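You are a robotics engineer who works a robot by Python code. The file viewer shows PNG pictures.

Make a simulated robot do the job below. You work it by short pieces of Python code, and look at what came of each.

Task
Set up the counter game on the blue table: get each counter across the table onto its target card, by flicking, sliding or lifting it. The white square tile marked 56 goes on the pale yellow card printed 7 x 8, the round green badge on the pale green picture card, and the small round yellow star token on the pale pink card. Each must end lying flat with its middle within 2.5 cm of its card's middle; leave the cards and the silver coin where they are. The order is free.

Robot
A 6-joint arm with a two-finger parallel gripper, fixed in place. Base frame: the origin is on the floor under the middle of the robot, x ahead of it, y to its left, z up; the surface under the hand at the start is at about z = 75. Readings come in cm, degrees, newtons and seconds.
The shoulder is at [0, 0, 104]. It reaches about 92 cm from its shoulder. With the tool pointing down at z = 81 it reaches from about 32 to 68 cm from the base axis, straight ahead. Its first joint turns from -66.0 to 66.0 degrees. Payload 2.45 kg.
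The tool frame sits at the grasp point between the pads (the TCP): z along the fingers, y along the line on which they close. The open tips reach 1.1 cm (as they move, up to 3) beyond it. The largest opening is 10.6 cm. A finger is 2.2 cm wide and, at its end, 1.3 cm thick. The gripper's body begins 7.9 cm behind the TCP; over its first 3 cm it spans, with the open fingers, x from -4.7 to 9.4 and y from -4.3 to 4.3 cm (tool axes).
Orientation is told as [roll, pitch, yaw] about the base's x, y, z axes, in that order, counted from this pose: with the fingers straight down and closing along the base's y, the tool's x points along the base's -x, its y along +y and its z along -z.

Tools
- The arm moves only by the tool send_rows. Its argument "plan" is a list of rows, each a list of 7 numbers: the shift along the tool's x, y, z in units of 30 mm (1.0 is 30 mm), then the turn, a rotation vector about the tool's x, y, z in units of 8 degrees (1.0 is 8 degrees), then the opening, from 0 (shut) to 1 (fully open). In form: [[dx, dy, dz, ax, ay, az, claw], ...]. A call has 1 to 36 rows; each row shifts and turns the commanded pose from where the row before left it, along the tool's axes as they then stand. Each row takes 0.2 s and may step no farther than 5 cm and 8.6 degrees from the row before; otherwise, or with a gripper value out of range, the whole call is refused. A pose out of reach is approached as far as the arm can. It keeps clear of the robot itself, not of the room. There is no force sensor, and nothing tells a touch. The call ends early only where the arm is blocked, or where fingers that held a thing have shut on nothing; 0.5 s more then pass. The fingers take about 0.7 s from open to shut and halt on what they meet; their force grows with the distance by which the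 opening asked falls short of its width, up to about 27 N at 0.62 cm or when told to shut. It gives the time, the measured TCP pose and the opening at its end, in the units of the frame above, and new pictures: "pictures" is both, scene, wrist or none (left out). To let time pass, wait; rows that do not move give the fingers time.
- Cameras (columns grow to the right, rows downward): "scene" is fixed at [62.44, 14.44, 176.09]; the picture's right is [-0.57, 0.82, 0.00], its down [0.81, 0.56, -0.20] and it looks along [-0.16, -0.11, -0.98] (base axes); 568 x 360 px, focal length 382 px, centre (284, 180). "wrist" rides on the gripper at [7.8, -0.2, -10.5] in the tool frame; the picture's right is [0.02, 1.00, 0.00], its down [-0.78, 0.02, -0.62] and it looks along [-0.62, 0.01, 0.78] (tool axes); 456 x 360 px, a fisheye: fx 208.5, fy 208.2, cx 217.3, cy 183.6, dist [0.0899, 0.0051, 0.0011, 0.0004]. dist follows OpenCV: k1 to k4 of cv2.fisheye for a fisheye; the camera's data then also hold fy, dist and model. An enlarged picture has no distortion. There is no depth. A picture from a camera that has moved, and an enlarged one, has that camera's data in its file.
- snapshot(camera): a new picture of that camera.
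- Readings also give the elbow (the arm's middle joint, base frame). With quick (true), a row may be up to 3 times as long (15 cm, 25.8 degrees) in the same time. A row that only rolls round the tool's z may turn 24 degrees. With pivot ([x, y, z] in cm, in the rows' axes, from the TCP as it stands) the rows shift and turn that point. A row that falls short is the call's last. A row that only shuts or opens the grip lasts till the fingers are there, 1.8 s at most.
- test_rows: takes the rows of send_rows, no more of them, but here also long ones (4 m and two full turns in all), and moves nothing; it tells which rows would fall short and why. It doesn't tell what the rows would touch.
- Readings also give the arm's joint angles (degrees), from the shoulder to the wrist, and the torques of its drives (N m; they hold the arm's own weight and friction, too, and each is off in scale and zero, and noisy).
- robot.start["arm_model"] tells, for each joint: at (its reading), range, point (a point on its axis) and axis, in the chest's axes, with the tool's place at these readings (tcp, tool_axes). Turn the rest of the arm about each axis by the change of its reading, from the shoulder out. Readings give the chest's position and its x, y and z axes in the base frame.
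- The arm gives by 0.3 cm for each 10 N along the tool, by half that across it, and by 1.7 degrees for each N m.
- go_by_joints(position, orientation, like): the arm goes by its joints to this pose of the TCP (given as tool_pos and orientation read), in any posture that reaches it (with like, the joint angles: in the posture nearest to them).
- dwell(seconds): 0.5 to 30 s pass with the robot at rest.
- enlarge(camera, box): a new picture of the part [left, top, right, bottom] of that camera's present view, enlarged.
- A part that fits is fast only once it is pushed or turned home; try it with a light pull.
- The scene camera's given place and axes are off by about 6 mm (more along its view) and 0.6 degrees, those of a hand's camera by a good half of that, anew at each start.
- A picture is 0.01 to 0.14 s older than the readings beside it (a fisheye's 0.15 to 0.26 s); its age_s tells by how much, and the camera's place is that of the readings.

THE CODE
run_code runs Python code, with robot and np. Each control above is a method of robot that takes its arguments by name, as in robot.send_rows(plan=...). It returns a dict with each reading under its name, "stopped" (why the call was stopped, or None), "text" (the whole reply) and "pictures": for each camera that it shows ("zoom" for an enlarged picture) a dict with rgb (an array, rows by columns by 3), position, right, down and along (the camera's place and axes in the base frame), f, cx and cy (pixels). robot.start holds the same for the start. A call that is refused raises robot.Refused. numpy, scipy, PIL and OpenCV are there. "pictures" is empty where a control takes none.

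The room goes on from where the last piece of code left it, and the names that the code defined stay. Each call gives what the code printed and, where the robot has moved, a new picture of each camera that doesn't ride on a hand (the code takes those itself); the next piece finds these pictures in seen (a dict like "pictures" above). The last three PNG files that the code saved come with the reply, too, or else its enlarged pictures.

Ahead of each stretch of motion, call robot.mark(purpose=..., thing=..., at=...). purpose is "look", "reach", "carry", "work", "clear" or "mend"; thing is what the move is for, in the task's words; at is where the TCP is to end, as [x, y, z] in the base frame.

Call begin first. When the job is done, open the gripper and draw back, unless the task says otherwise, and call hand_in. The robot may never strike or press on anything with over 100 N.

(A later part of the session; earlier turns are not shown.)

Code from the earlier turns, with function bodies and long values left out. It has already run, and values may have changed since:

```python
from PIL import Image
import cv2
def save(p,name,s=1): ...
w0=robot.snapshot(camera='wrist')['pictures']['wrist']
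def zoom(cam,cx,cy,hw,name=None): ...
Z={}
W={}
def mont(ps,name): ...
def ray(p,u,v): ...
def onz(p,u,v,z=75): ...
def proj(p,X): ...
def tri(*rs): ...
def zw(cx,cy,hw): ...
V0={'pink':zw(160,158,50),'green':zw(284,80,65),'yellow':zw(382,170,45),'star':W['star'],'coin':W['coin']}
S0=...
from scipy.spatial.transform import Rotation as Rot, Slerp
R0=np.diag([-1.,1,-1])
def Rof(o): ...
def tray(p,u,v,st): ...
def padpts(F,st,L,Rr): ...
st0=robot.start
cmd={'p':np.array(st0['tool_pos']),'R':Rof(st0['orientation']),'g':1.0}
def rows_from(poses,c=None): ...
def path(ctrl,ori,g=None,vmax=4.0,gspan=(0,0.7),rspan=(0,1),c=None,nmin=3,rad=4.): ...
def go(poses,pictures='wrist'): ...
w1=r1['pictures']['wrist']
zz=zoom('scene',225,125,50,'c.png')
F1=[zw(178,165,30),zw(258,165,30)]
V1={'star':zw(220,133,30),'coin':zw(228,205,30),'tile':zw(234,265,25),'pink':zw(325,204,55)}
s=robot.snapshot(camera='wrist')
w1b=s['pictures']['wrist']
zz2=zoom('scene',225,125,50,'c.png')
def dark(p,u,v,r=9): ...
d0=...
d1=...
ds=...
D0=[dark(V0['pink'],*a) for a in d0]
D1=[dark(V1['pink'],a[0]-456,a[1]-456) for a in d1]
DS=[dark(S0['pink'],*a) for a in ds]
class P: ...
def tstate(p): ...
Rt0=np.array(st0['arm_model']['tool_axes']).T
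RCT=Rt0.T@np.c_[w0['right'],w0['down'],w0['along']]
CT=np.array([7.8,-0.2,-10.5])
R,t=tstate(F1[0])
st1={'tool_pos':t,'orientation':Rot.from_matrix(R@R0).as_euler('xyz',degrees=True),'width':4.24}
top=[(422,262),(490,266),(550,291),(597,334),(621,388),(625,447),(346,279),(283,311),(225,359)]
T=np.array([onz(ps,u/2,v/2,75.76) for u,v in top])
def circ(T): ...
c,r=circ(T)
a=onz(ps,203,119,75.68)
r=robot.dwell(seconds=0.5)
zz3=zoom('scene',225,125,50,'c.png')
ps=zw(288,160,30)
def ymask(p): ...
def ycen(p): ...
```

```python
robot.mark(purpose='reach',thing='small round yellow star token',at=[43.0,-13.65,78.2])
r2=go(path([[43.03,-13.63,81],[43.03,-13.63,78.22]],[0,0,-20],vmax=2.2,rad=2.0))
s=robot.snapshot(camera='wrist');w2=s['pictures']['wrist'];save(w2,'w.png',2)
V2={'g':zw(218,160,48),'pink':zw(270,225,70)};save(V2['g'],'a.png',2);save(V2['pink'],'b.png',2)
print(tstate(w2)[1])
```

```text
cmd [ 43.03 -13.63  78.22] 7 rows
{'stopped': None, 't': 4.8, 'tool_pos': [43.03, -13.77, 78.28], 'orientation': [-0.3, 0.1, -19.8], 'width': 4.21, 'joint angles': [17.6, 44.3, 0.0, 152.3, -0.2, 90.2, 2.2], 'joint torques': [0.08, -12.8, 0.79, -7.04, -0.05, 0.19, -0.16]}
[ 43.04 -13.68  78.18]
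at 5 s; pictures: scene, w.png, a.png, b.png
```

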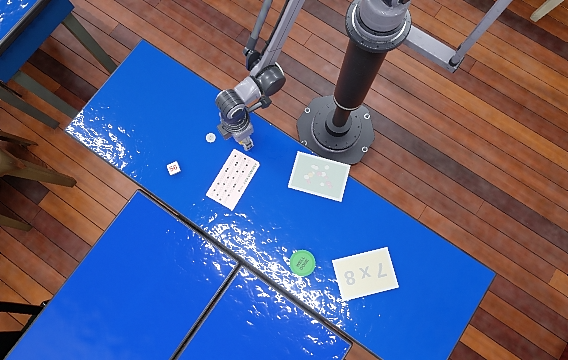

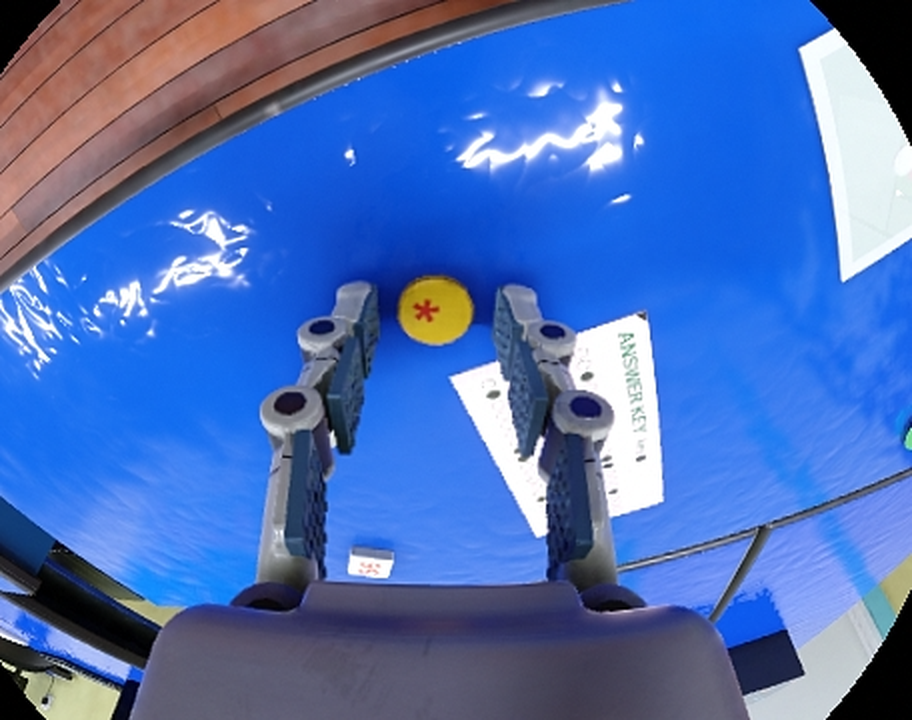

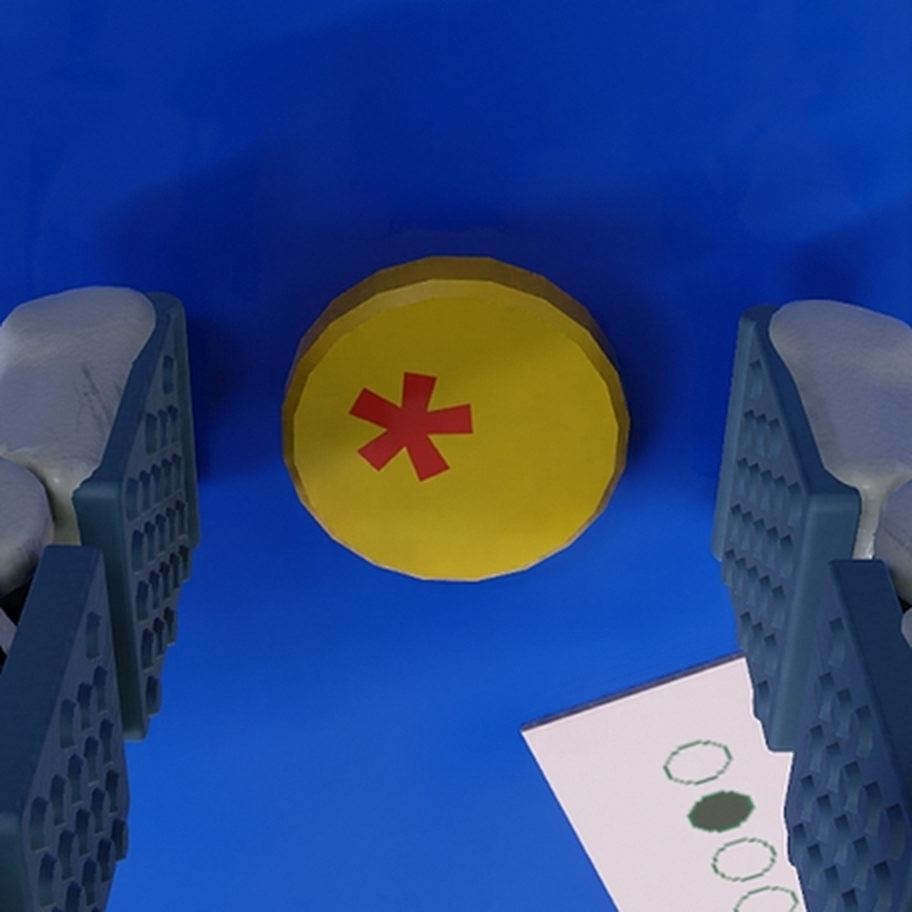

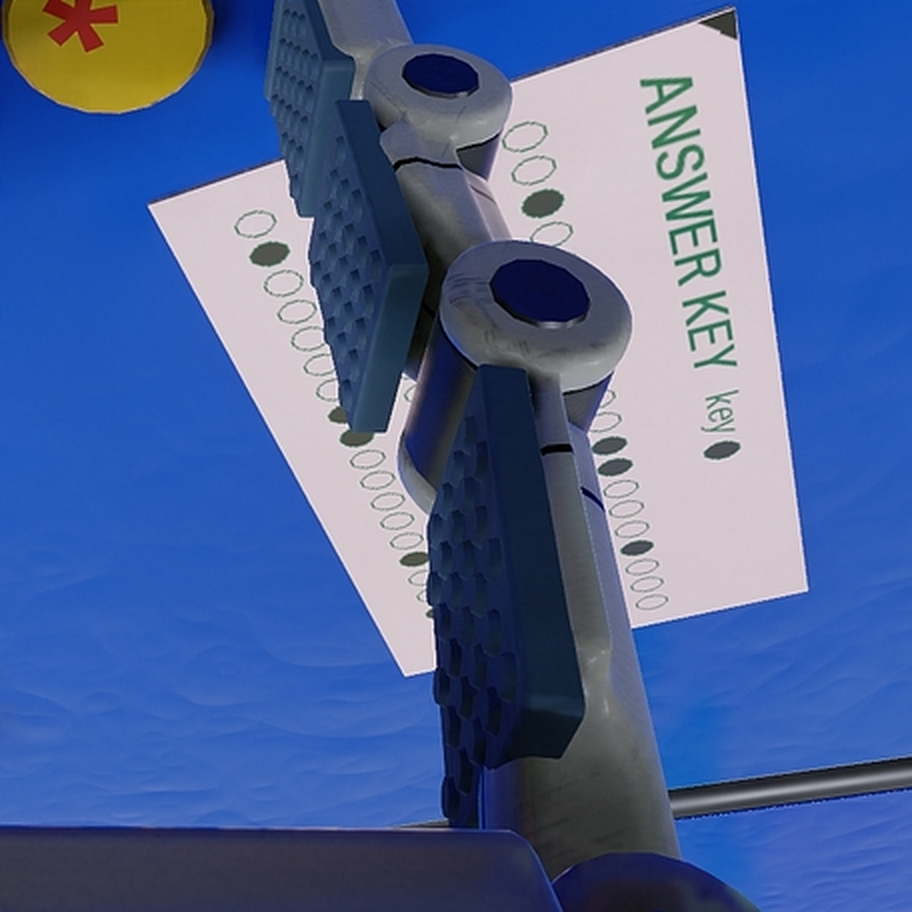

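```python
g=V2['g']
print('asterisk',tri(ray(ps,447/2,447/2),ray(g,410/2,426/2)))
a=dark(g,721/2,811/2);print('dot',tri(ray(g,*a),ray(V1['pink'],*D1[0])),tri(ray(g,*a),ray(V0['pink'],*D0[0])))
for uv,i in [((543,203),4),((637,548),15)]:
    a=dark(V2['pink'],uv[0]/2,uv[1]/2);print('dot',tri(ray(V2['pink'],*a),ray(V1['pink'],*D1[i])),tri(ray(V2['pink'],*a),ray(V0['pink'],*D0[i])))
F2=[zw(183,160,24),zw(253,162,24)]
ims=[np.clip(255*(np.asarray(p['rgb'])/255.)**0.6,0,255).astype('uint8') for p in F2]
Image.fromarray(np.hstack(ims)).resize((1368,684),Image.LANCZOS).save('a.png')
sg=zoom('scene',247,143,22,'b.png')
R,t=tstate(w2)
for z in (2.5,3.0): print([proj(sg,t+R@np.array([x,3.4,z])+[-0.05,0.8,-0.25]) for x in (-1.1,1.1)])
```

```text
asterisk (array([ 42.72, -13.95,  75.93]), [0.01, 0.01])
dot (array([ 47.83, -12.66,  75.5 ]), [0.04, 0.04]) (array([ 48.09, -12.69,  75.17]), [0.0, 0.0])
dot (array([47.94, -8.64, 75.69]), [0.03, 0.03]) (array([48.41, -8.52, 75.14]), [0.0, 0.0])
dot (array([57.42, -7.72, 75.63]), [0.07, 0.07]) (array([58.1 , -7.62, 75.15]), [0.0, 0.0])
[array([272.69, 290.66]), array([358.22, 232.22])]
[array([274.99, 296.95]), array([360.11, 238.76])]
at 5 s; pictures: a.png, b.png
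```

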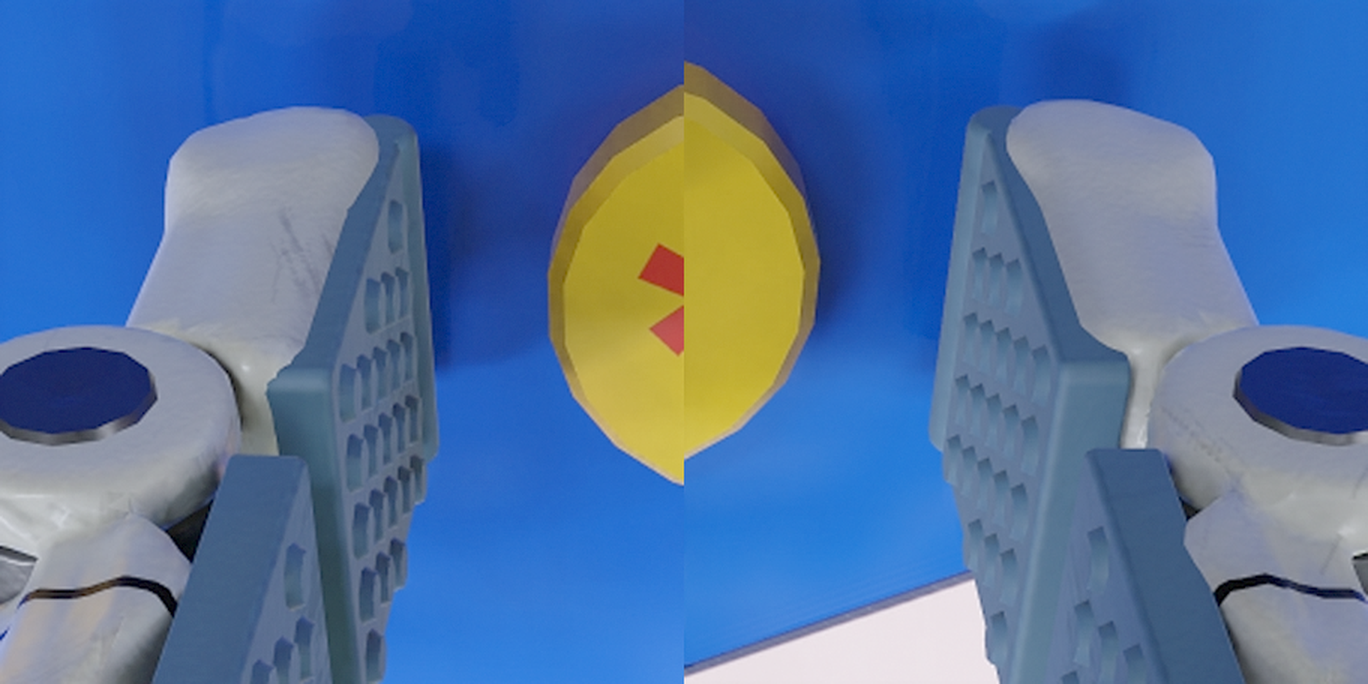

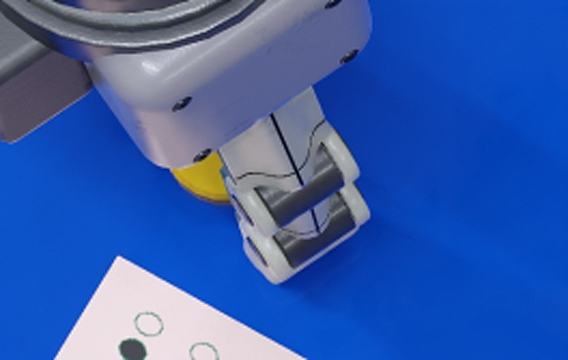

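```python
import time
time.sleep(0.15)
V2b={'g':zw(218,160,48),'pink':zw(270,225,70)}
print(tstate(V2b['g'])[1])
print(dark(V2['g'],721/2,811/2),ycen(V2['g']))
save(V2b['g'],'a.png',2);save(V2b['pink'],'b.png',2)
```

```text
[ 43.04 -13.68  78.18]
[360.47 405.78] (np.float64(244.5), np.float64(277.5))
at 5 s; pictures: a.png, b.png
```

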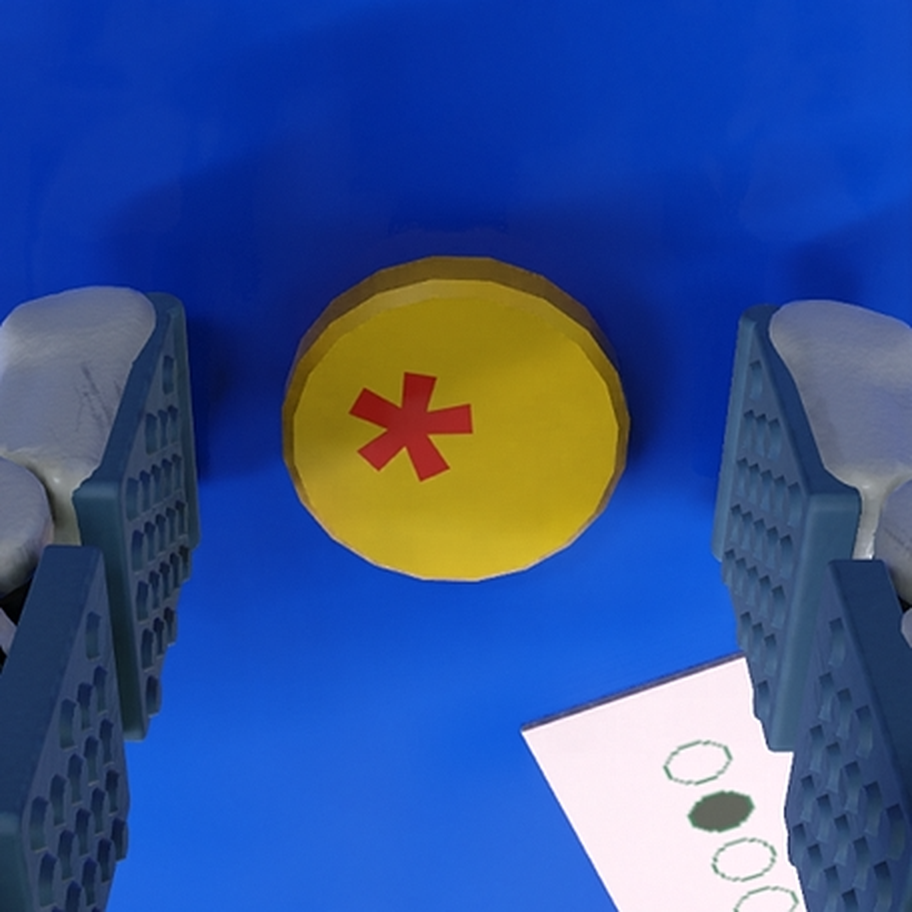

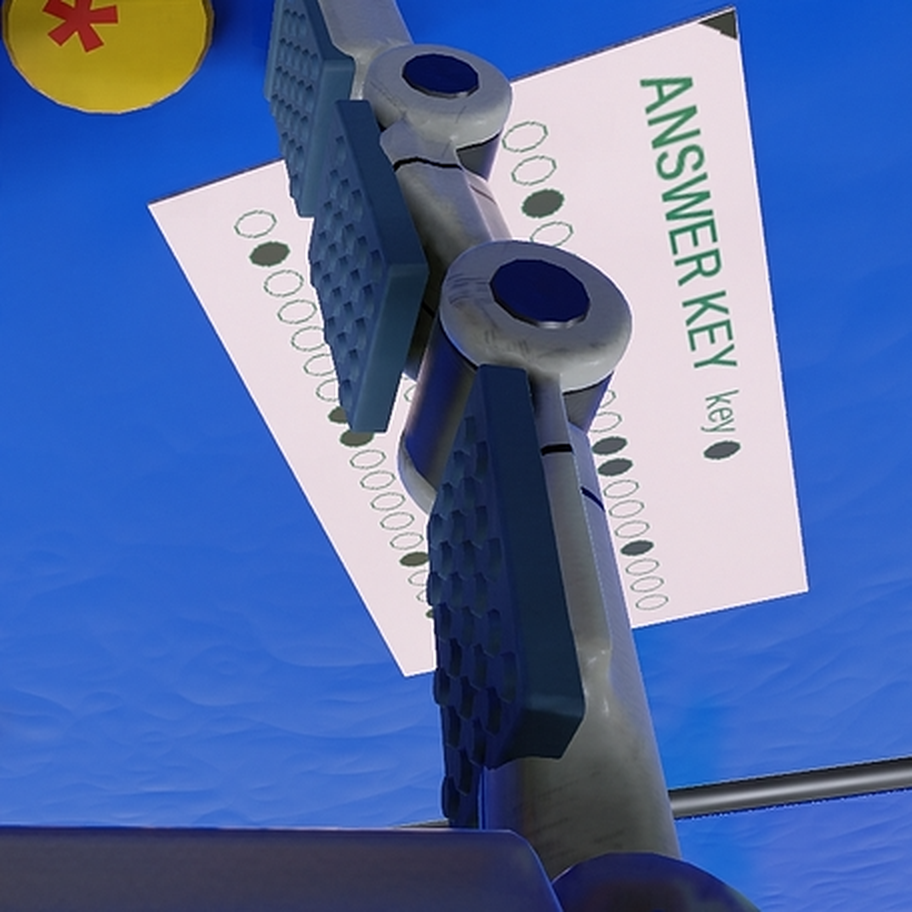

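```python
r=robot.dwell(seconds=0.5);print(r['text'])
V2b={'g':zw(218,160,48),'pink':zw(270,225,70)}
print(tstate(V2b['g'])[1])
g=V2b['g'];save(g,'a.png',2)
a=dark(g,721/2,815/2);print(a,'dot',tri(ray(g,*a),ray(V1['pink'],*D1[0])),tri(ray(g,*a),ray(V0['pink'],*D0[0])))
for uv,i in [((545,207),4),((639,552),15)]:
    a=dark(V2b['pink'],uv[0]/2,uv[1]/2);print('dot',tri(ray(V2b['pink'],*a),ray(V1['pink'],*D1[i])),tri(ray(V2b['pink'],*a),ray(V0['pink'],*D0[i])))
```

```text
t: 5.3
tool_pos: [43.03, -13.78, 78.3]
orientation: [-0.3, 0.1, -19.8]
width: 4.21
joint angles: [17.6, 44.3, 0.0, 152.3, -0.2, 90.2, 2.2]
joint torques: [0.11, -13.48, 0.64, -7.48, 0.0, 0.23, -0.11]
elbow: [20.88, -6.97, 126.25]
chest position: [0.04, -0.0, 104.11]
chest axes: [[1.0, 0.0, 0.0], [0.0, 1.0, 0.0], [0.0, 0.0, 1.0]]
[ 43.03 -13.69  78.21]
[363.33 409.14] dot (array([ 47.96, -12.64,  75.43]), [0.0, 0.0]) (array([ 48.01, -12.63,  75.35]), [0.02, 0.02])
dot (array([48.22, -8.51, 75.45]), [0.01, 0.01]) (array([48.33, -8.48, 75.34]), [0.02, 0.02])
dot (array([57.68, -7.63, 75.54]), [0.0, 0.0]) (array([57.93, -7.57, 75.38]), [0.02, 0.02])
at 5 s; pictures: scene, a.png
```

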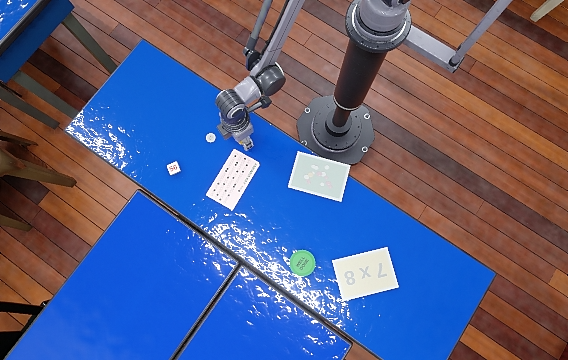

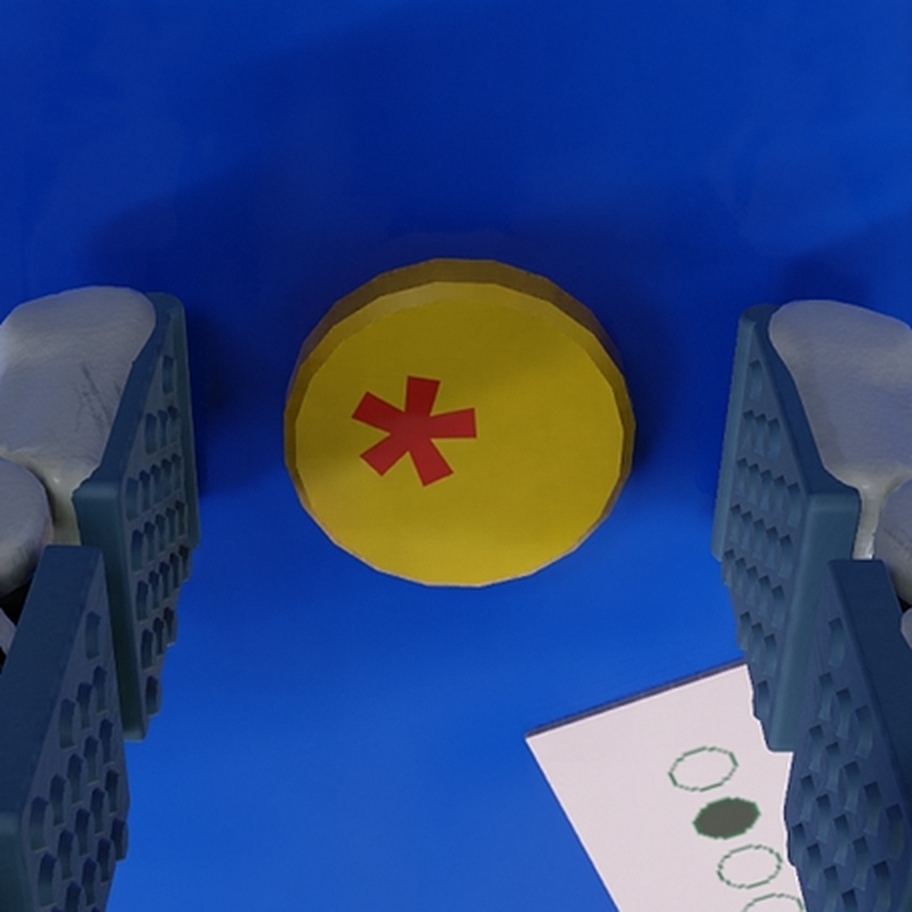

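```python
p=cmd['p']+[0,0,-0.18];R=cmd['R']
r3=go([(p,R,0.34),(p,R,0.28),(p,R,0.21),(p,R,0.21)])
g3=zw(218,160,48);save(g3,'a.png',2);print(tstate(g3)[1])
```

```text
cmd [ 43.03 -13.63  78.04] 4 rows
{'stopped': None, 't': 6.8, 'tool_pos': [42.97, -13.64, 77.99], 'orientation': [-0.3, 0.1, -19.8], 'width': 2.79, 'joint angles': [17.6, 44.7, 0.0, 152.6, -0.2, 90.2, 2.2], 'joint torques': [0.12, -12.98, 0.67, -7.44, 0.04, 0.16, -0.08]}
[ 43.03 -13.65  78.04]
at 7 s; pictures: scene, a.png
```

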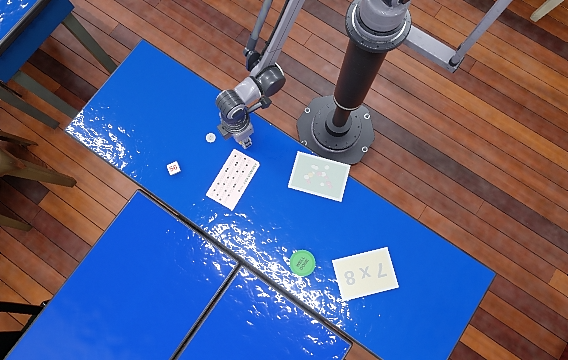

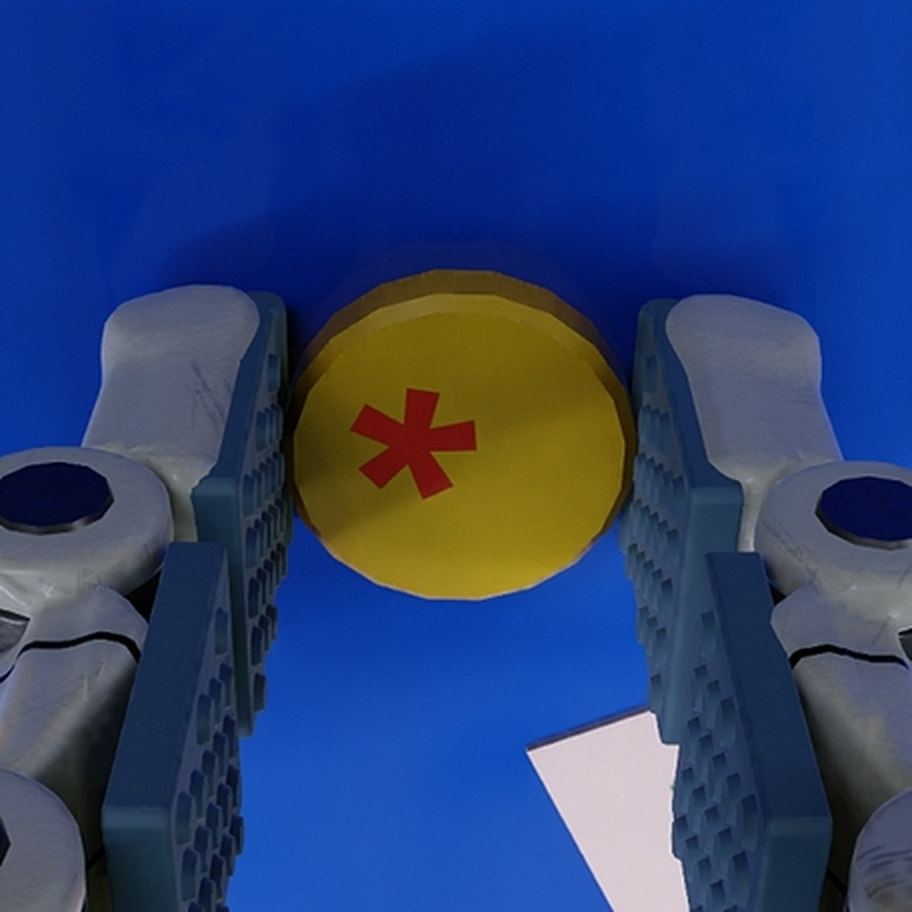

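```python
def corners(p,uv,z=75.36): return np.array([onz(p,*a,z) for a in uv])
CP=corners(V0['pink'],[(95,92),(330,75),(390,394),(210,404)])
CG=corners(V0['green'],[(493-456,218),(826-456,91),(805-456,334),(541-456,413)])
CY=corners(V0['yellow'],[(32,729-456),(331,553-456),(375,675-456),(101,812-456)])
print(CP.mean(0),CG.mean(0),CY.mean(0))
cp=CP.mean(0)
robot.mark(purpose='carry',thing='small round yellow star token',at=[cp[0],cp[1],78.22])
r4=go(path([cmd['p']+[0,0,3],[cp[0],cp[1],81.1],[cp[0],cp[1],78.22]],[0,0,-20],vmax=2.5,rad=2.5))
g4=zw(218,160,70);save(g4,'a.png',2);print(tstate(g4)[1])
```

```text
[53.51 -9.22 75.36] [39.45  9.65 75.36] [54.23 33.9  75.36]
cmd [53.51 -9.22 78.22] 9 rows
{'stopped': None, 't': 8.9, 'tool_pos': [53.54, -9.19, 78.19], 'orientation': [-0.3, 0.1, -19.8], 'width': 2.79, 'joint angles': [9.7, 54.1, 0.0, 138.3, -0.1, 90.2, 10.1], 'joint torques': [0.65, -15.57, 0.41, -9.07, -0.05, 0.15, -0.21]}
[53.66 -9.03 78.28]
at 9 s; pictures: scene, a.png
```

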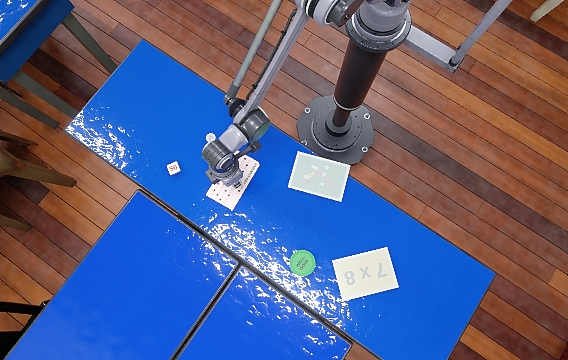

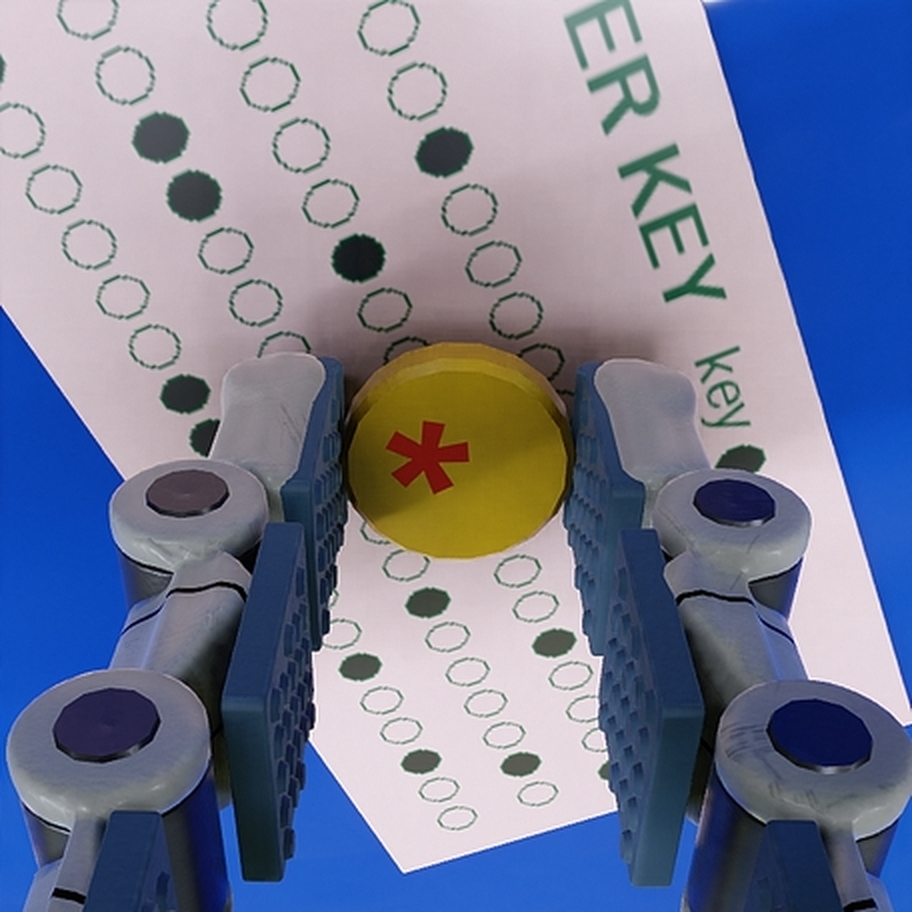

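```python
from scipy.optimize import least_squares
obs=[]
for X,uv in zip(CP,[(290,24),(425,97),(280,341),(144,263)]): obs.append((X,S0['pink'],uv))
for X,uv in zip(CG,[(170,34),(467,114),(416,320),(113,237)]): obs.append((X,S0['green'],uv))
for X,uv in zip(CY,[(666-568,103),(977-568,27),(1044-568,254),(725-568,333)]): obs.append((X,S0['yellow'],uv))
for a,c in zip(D0[::3],DS[::3]): obs.append((onz(V0['pink'],*a,75.37),S0['pink'],c))
obs+= [(np.array([47.57,-21.4,75.42]),Z['coin'],(282,177.5))]*2
def adj(p,x):
    q=dict(p);M=Rot.from_rotvec(x[3:],degrees=True).as_matrix();q['position']=p['position']+x[:3]
    for k in('right','down','along'): q[k]=M@p[k]
    return q
def res(x): return np.r_[np.concatenate([(onz(adj(p,x),*uv,X[2])-X)[:2]/0.05 for X,p,uv in obs]),x[:3]/0.7,x[3:]/0.6]
sol=least_squares(res,np.zeros(6));xs=sol.x;print(xs,np.abs(sol.fun[:-6]).max()*0.05)
A=lambda p:adj(p,xs)
zt=zoom('scene',173,168,30);zb=zoom('scene',302,263,30)
print(np.abs(zt['rgb'].astype(int)-Z['tile']['rgb'])[100:260,210:370].mean())
Image.fromarray(np.asarray(zt['rgb']).astype('uint8')[100:270,205:375]).resize((850,850),Image.LANCZOS).save('a.png')
save(V1['tile'],'b.png',2)
for a,b in zip([(176,209),(318,227),(273,306),(140,289)],[(313,120),(349,203),(260,241),(225,158)]):
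    print(tri(ray(V1['tile'],*a),ray(A(zt),*b)))
print('badge',onz(A(zb),288,181,75.9))
```

```text
[ 0.27  0.54  1.57 -0.5  -0.01  0.17] 0.08539774384898813
0.8720572916666667
(array([ 58.64, -24.77,  76.17]), [0.07, 0.07])
(array([ 59.99, -22.4 ,  76.21]), [0.05, 0.05])
(array([ 62.34, -23.84,  76.31]), [0.0, 0.0])
(array([ 60.99, -26.17,  76.28]), [0.04, 0.04])
badge [61.33 18.97 75.9 ]
at 9 s; pictures: a.png, b.png
```

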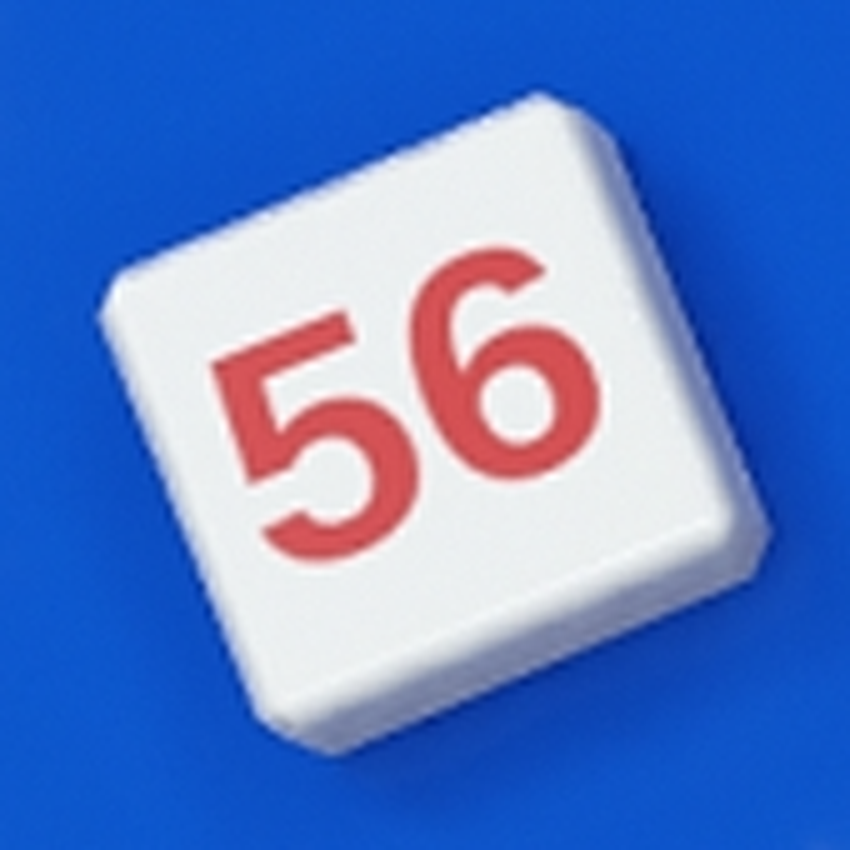

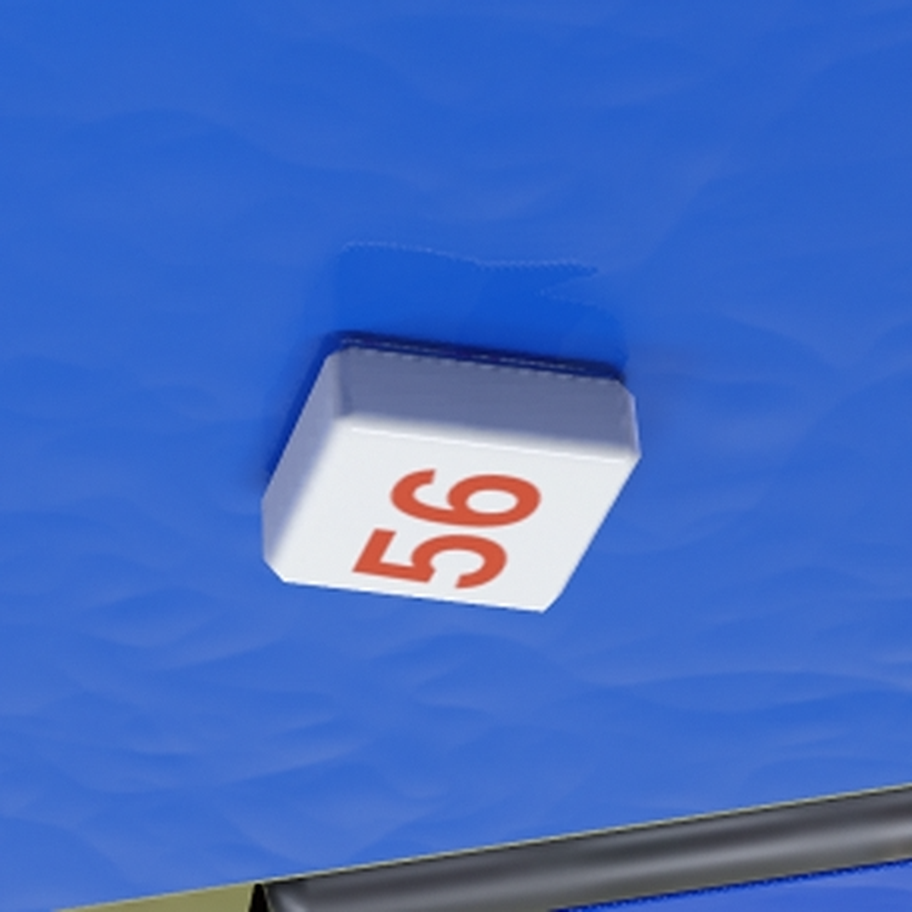

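```python
robot.mark(purpose='clear',thing='small round yellow star token',at=list(map(float,cmd['p'])))
p=cmd['p'];R=cmd['R']
go([(p,R,0.32),(p,R,0.43)],pictures='none')
robot.mark(purpose='reach',thing='white square tile marked 56',at=[60.5,-24.3,78.15])
r5=go(path([p+[0,0,4.2],[60.5,-24.3,82.6],[60.5,-24.3,80.3]],[0,0,-31],vmax=3.5,rad=3,rspan=(0.1,0.9)))
g5=zw(218,150,60);save(g5,'a.png',2);print(tstate(g5)[1])
z5=zoom('scene',233,179,55,'b.png')
```

```text
cmd [53.51 -9.22 78.22] 2 rows
{'stopped': None, 't': 10.1, 'tool_pos': [53.52, -9.22, 78.2], 'orientation': [-0.3, 0.1, -19.8], 'width': 4.55, 'joint angles': [9.7, 54.0, 0.0, 138.3, -0.1, 90.2, 10.1], 'joint torques': [-0.23, -15.34, 0.65, -9.76, -0.04, 0.18, -0.11]}
cmd [ 60.5 -24.3  80.3] 9 rows
{'stopped': None, 't': 12.3, 'tool_pos': [60.47, -24.24, 80.51], 'orientation': [-0.1, 0.0, -31.0], 'width': 4.55, 'joint angles': [21.9, 69.0, 0.0, 115.0, -0.1, 90.0, 9.1], 'joint torques': [0.08, -18.39, 0.87, -11.83, -0.01, 0.11, -0.09]}
[ 60.62 -24.27  80.4 ]
at 12 s; pictures: scene, a.png, b.png
```

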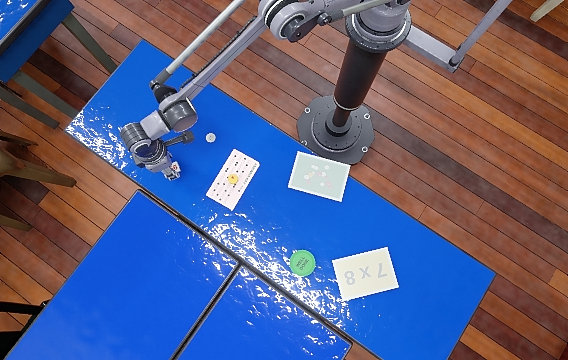

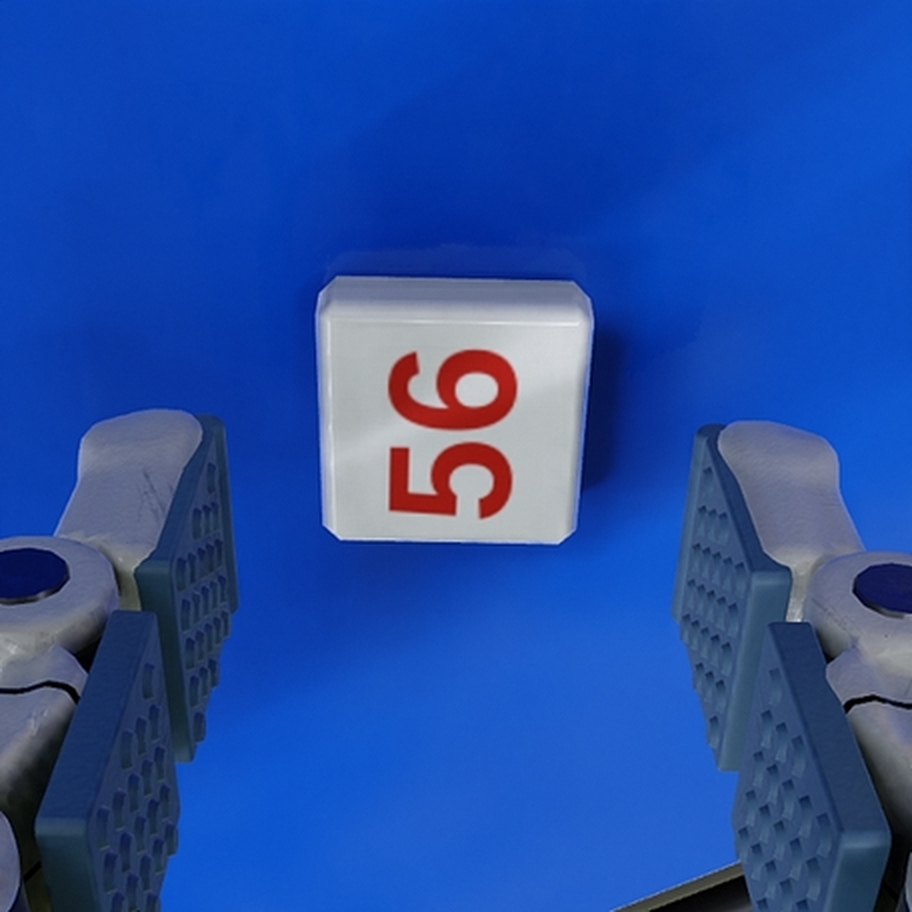

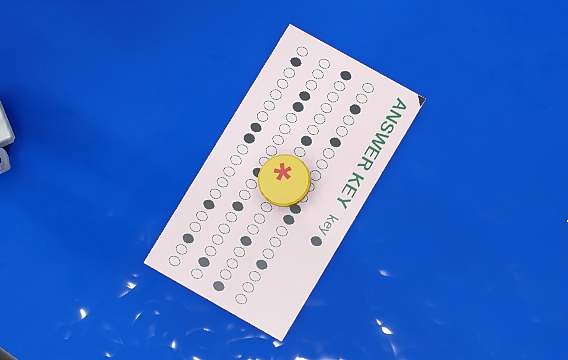

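```python
T=corners(g5,[(329/2,320/2),(581/2,324/2),(566/2,541/2),(334/2,537/2)],76.2);ct=T.mean(0);print(T,ct)
assert np.linalg.norm(ct[:2]-[60.5,-24.3])<0.5
P_=path([[ct[0],ct[1],78.12]],[0,0,-31],vmax=1.2);p,R,_=P_[-1]
r6=go(P_+[(p,R,0.37),(p,R,0.29),(p,R,0.21),(p,R,0.21)])
g6=zw(218,160,48);save(g6,'a.png',2);print(tstate(g6)[1])
```

```text
[[ 58.7  -24.71  76.2 ]
 [ 60.05 -22.43  76.2 ]
 [ 62.34 -23.77  76.2 ]
 [ 60.96 -26.09  76.2 ]] [ 60.51 -24.25  76.2 ]
cmd [ 60.51 -24.25  78.12] 7 rows
{'stopped': None, 't': 14.5, 'tool_pos': [60.39, -24.32, 78.12], 'orientation': [-0.2, 0.0, -30.9], 'width': 2.98, 'joint angles': [21.8, 71.4, 0.0, 117.2, -0.1, 90.0, 9.1], 'joint torques': [-0.14, -18.48, 0.63, -11.83, 0.02, 0.17, -0.09]}
[ 60.57 -24.22  78.17]
at 15 s; pictures: scene, a.png
```

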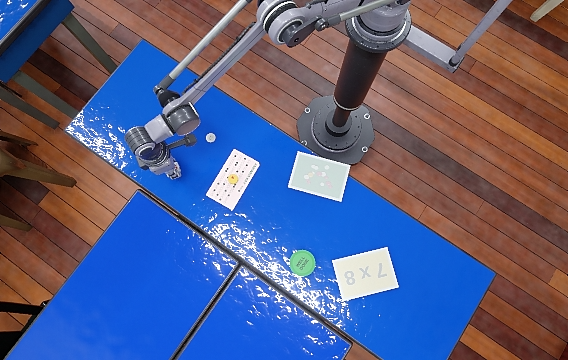

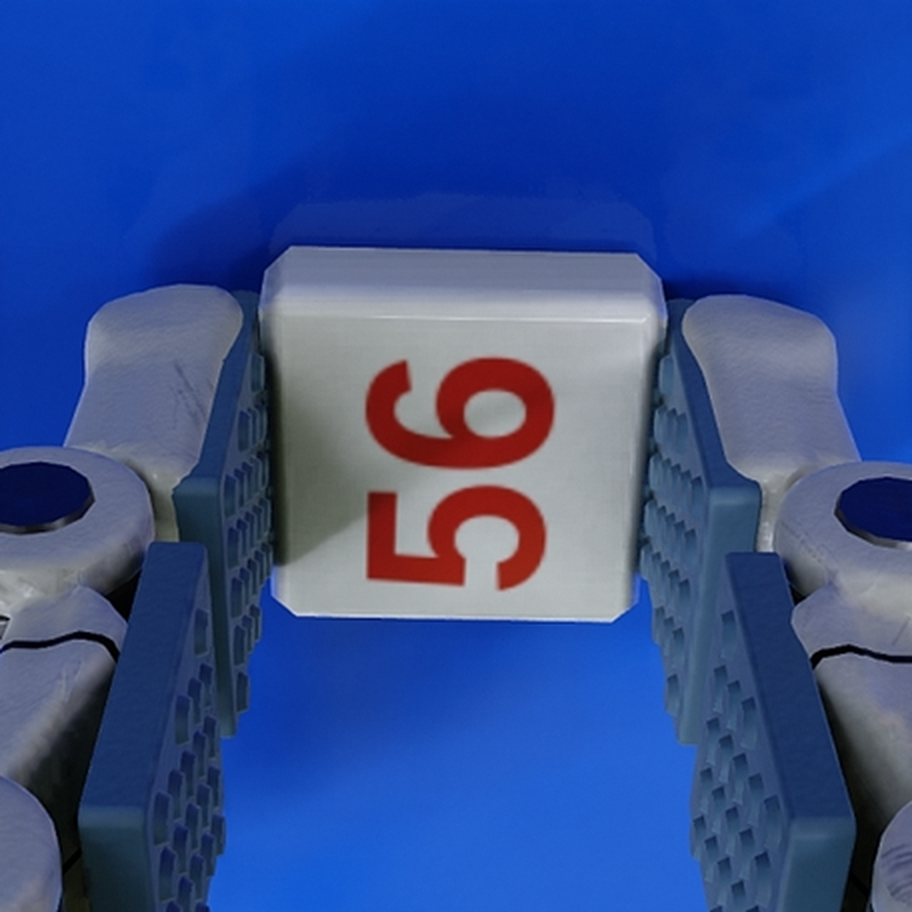

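```python
cy_=CY.mean(0)
robot.mark(purpose='carry',thing='white square tile marked 56',at=[cy_[0],cy_[1],78.27])
r7=go(path([cmd['p']+[0,0,5.4],[cy_[0],cy_[1],83.5],[cy_[0],cy_[1],78.27]],[0,0,12],vmax=4.3,rad=4))
g7=zw(218,160,70);save(g7,'a.png',2);print(tstate(g7)[1])
w7=r7['pictures']['wrist'];save(w7,'w.png',2)
u,v=proj(w7,[61.33,18.97,75.7]);b7=zw(u,v,36);save(b7,'b.png',2)
```

```text
cmd [54.23 33.9  78.27] 22 rows
{'stopped': None, 't': 19.2, 'tool_pos': [54.04, 33.85, 78.34], 'orientation': [-0.1, 0.0, 11.8], 'width': 2.98, 'joint angles': [-32.1, 68.3, 0.0, 120.6, 0.0, 90.0, 20.2], 'joint torques': [0.08, -18.09, 0.72, -11.05, -0.02, 0.19, -0.1]}
[54.12 33.96 78.26]
at 19 s; pictures: scene, a.png, w.png, b.png
```

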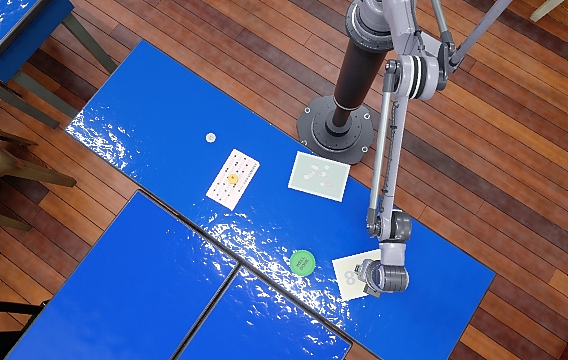

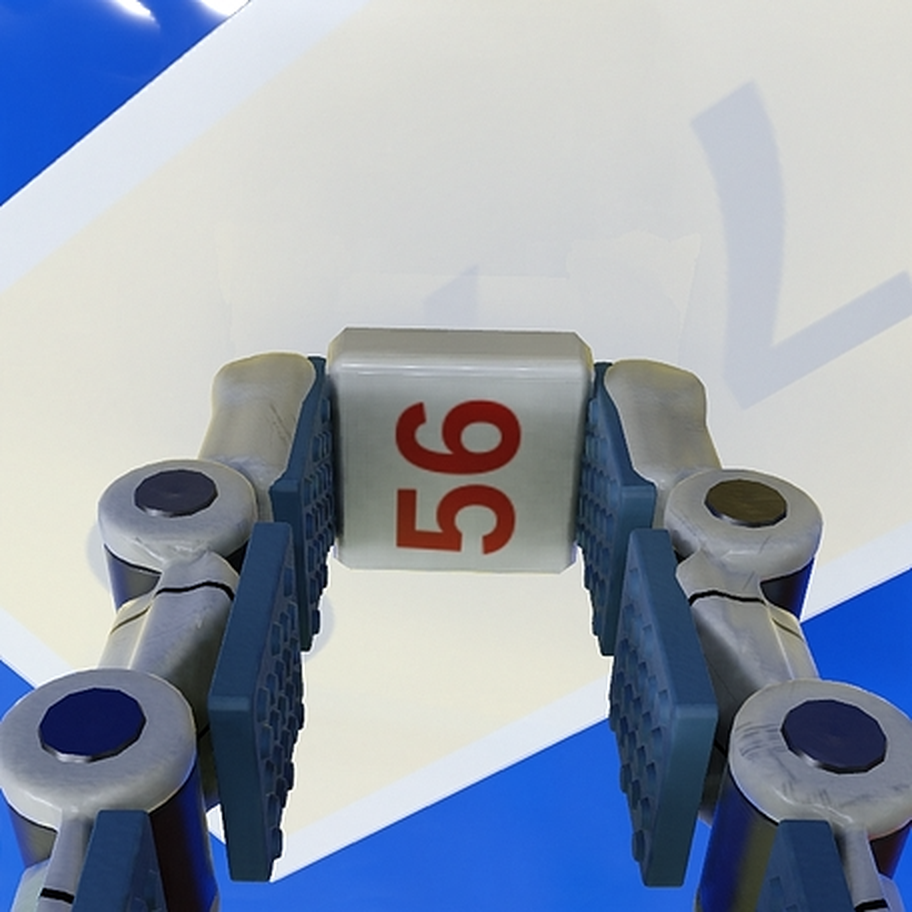

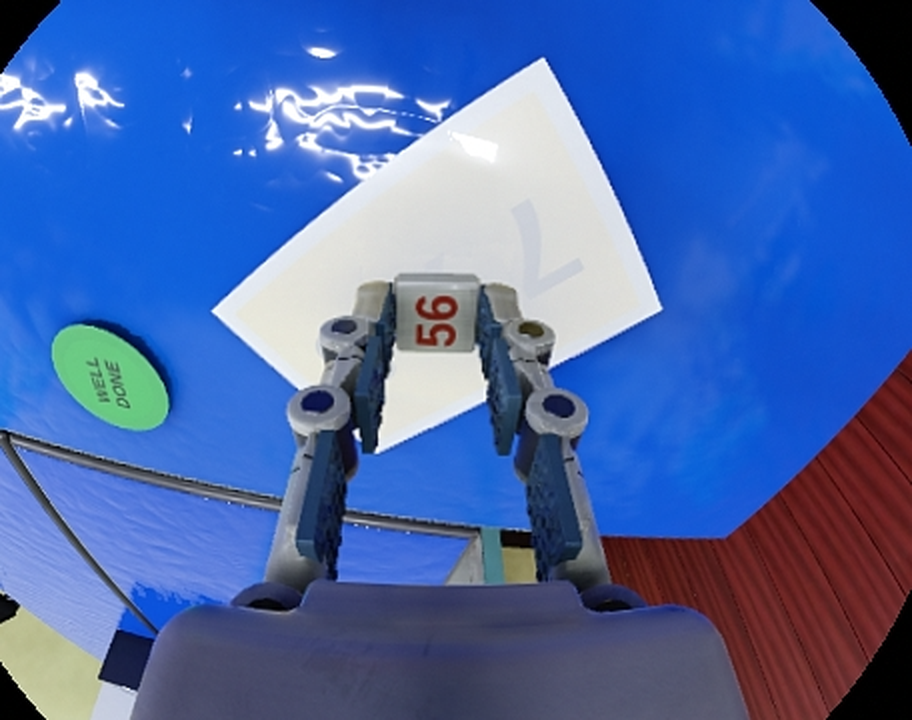

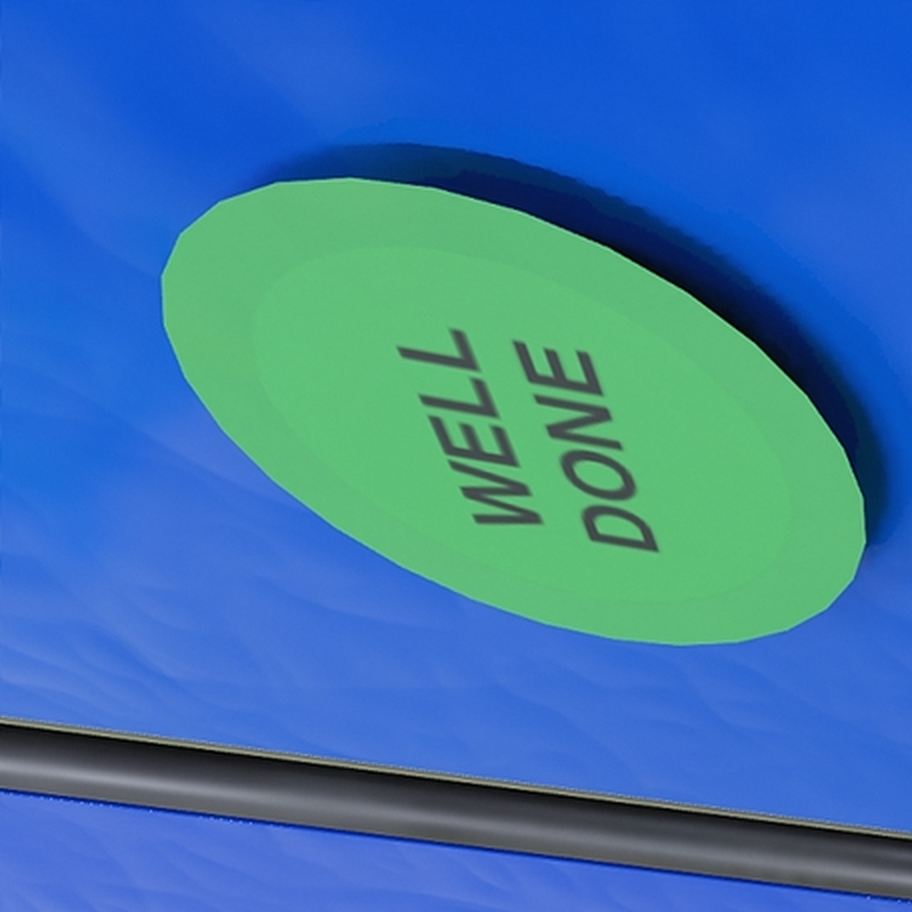

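```python
robot.mark(purpose='clear',thing='white square tile marked 56',at=list(map(float,cmd['p'])))
p=cmd['p'];R=cmd['R']
r8=go([(p,R,0.34),(p,R,0.45)]);w8=r8['pictures']['wrist']
u,v=proj(w8,[61.33,18.97,75.7]);b8=zw(u,v,36);save(b8,'b.png',2);save(w8,'w.png',2)
zb=zoom('scene',302,263,24);save(zb,'c.png',2)
def gcont(p):
    a=np.asarray(p['rgb']).astype(int);m=((a[...,1]>a[...,2]+5)&(a[...,1]>a[...,0]+25)&(a[...,1]>90)).astype('uint8')
    cs,_=cv2.findContours(m,cv2.RETR_EXTERNAL,cv2.CHAIN_APPROX_NONE);return max(cs,key=cv2.contourArea)[:,0,:]+0.5
for z in (75.4,75.6,75.8,76.0,76.2,76.4):
    print(z,[circ(corners(p,gcont(p)[::4],z)) for p in (b8,A(zb))])
```

```text
cmd [54.23 33.9  78.27] 2 rows
{'stopped': None, 't': 20.4, 'tool_pos': [54.04, 33.84, 78.34], 'orientation': [-0.1, 0.0, 11.8], 'width': 4.81, 'joint angles': [-32.0, 68.3, 0.0, 120.6, -0.1, 90.0, 20.2], 'joint torques': [-0.02, -18.3, 0.74, -11.46, 0.02, 0.14, -0.11]}
75.4 [(array([61.85, 18.62]), np.float64(3.490678087247227)), (array([61.32, 18.97]), np.float64(3.3750537349891285))]
75.6 [(array([61.62, 18.83]), np.float64(3.4384224272587467)), (array([61.32, 18.96]), np.float64(3.368452710829812))]
75.8 [(array([61.39, 19.03]), np.float64(3.3861667672697697)), (array([61.32, 18.95]), np.float64(3.361851686671483))]
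76.0 [(array([61.16, 19.23]), np.float64(3.333911107280819)), (array([61.33, 18.94]), np.float64(3.3552506625125207))]
76.2 [(array([60.93, 19.43]), np.float64(3.2816554472918265)), (array([61.33, 18.94]), np.float64(3.348649638352921))]
76.4 [(array([60.7 , 19.64]), np.float64(3.229399787303494)), (array([61.33, 18.93]), np.float64(3.3420486141933616))]
at 20 s; pictures: scene, b.png, w.png, c.png
```

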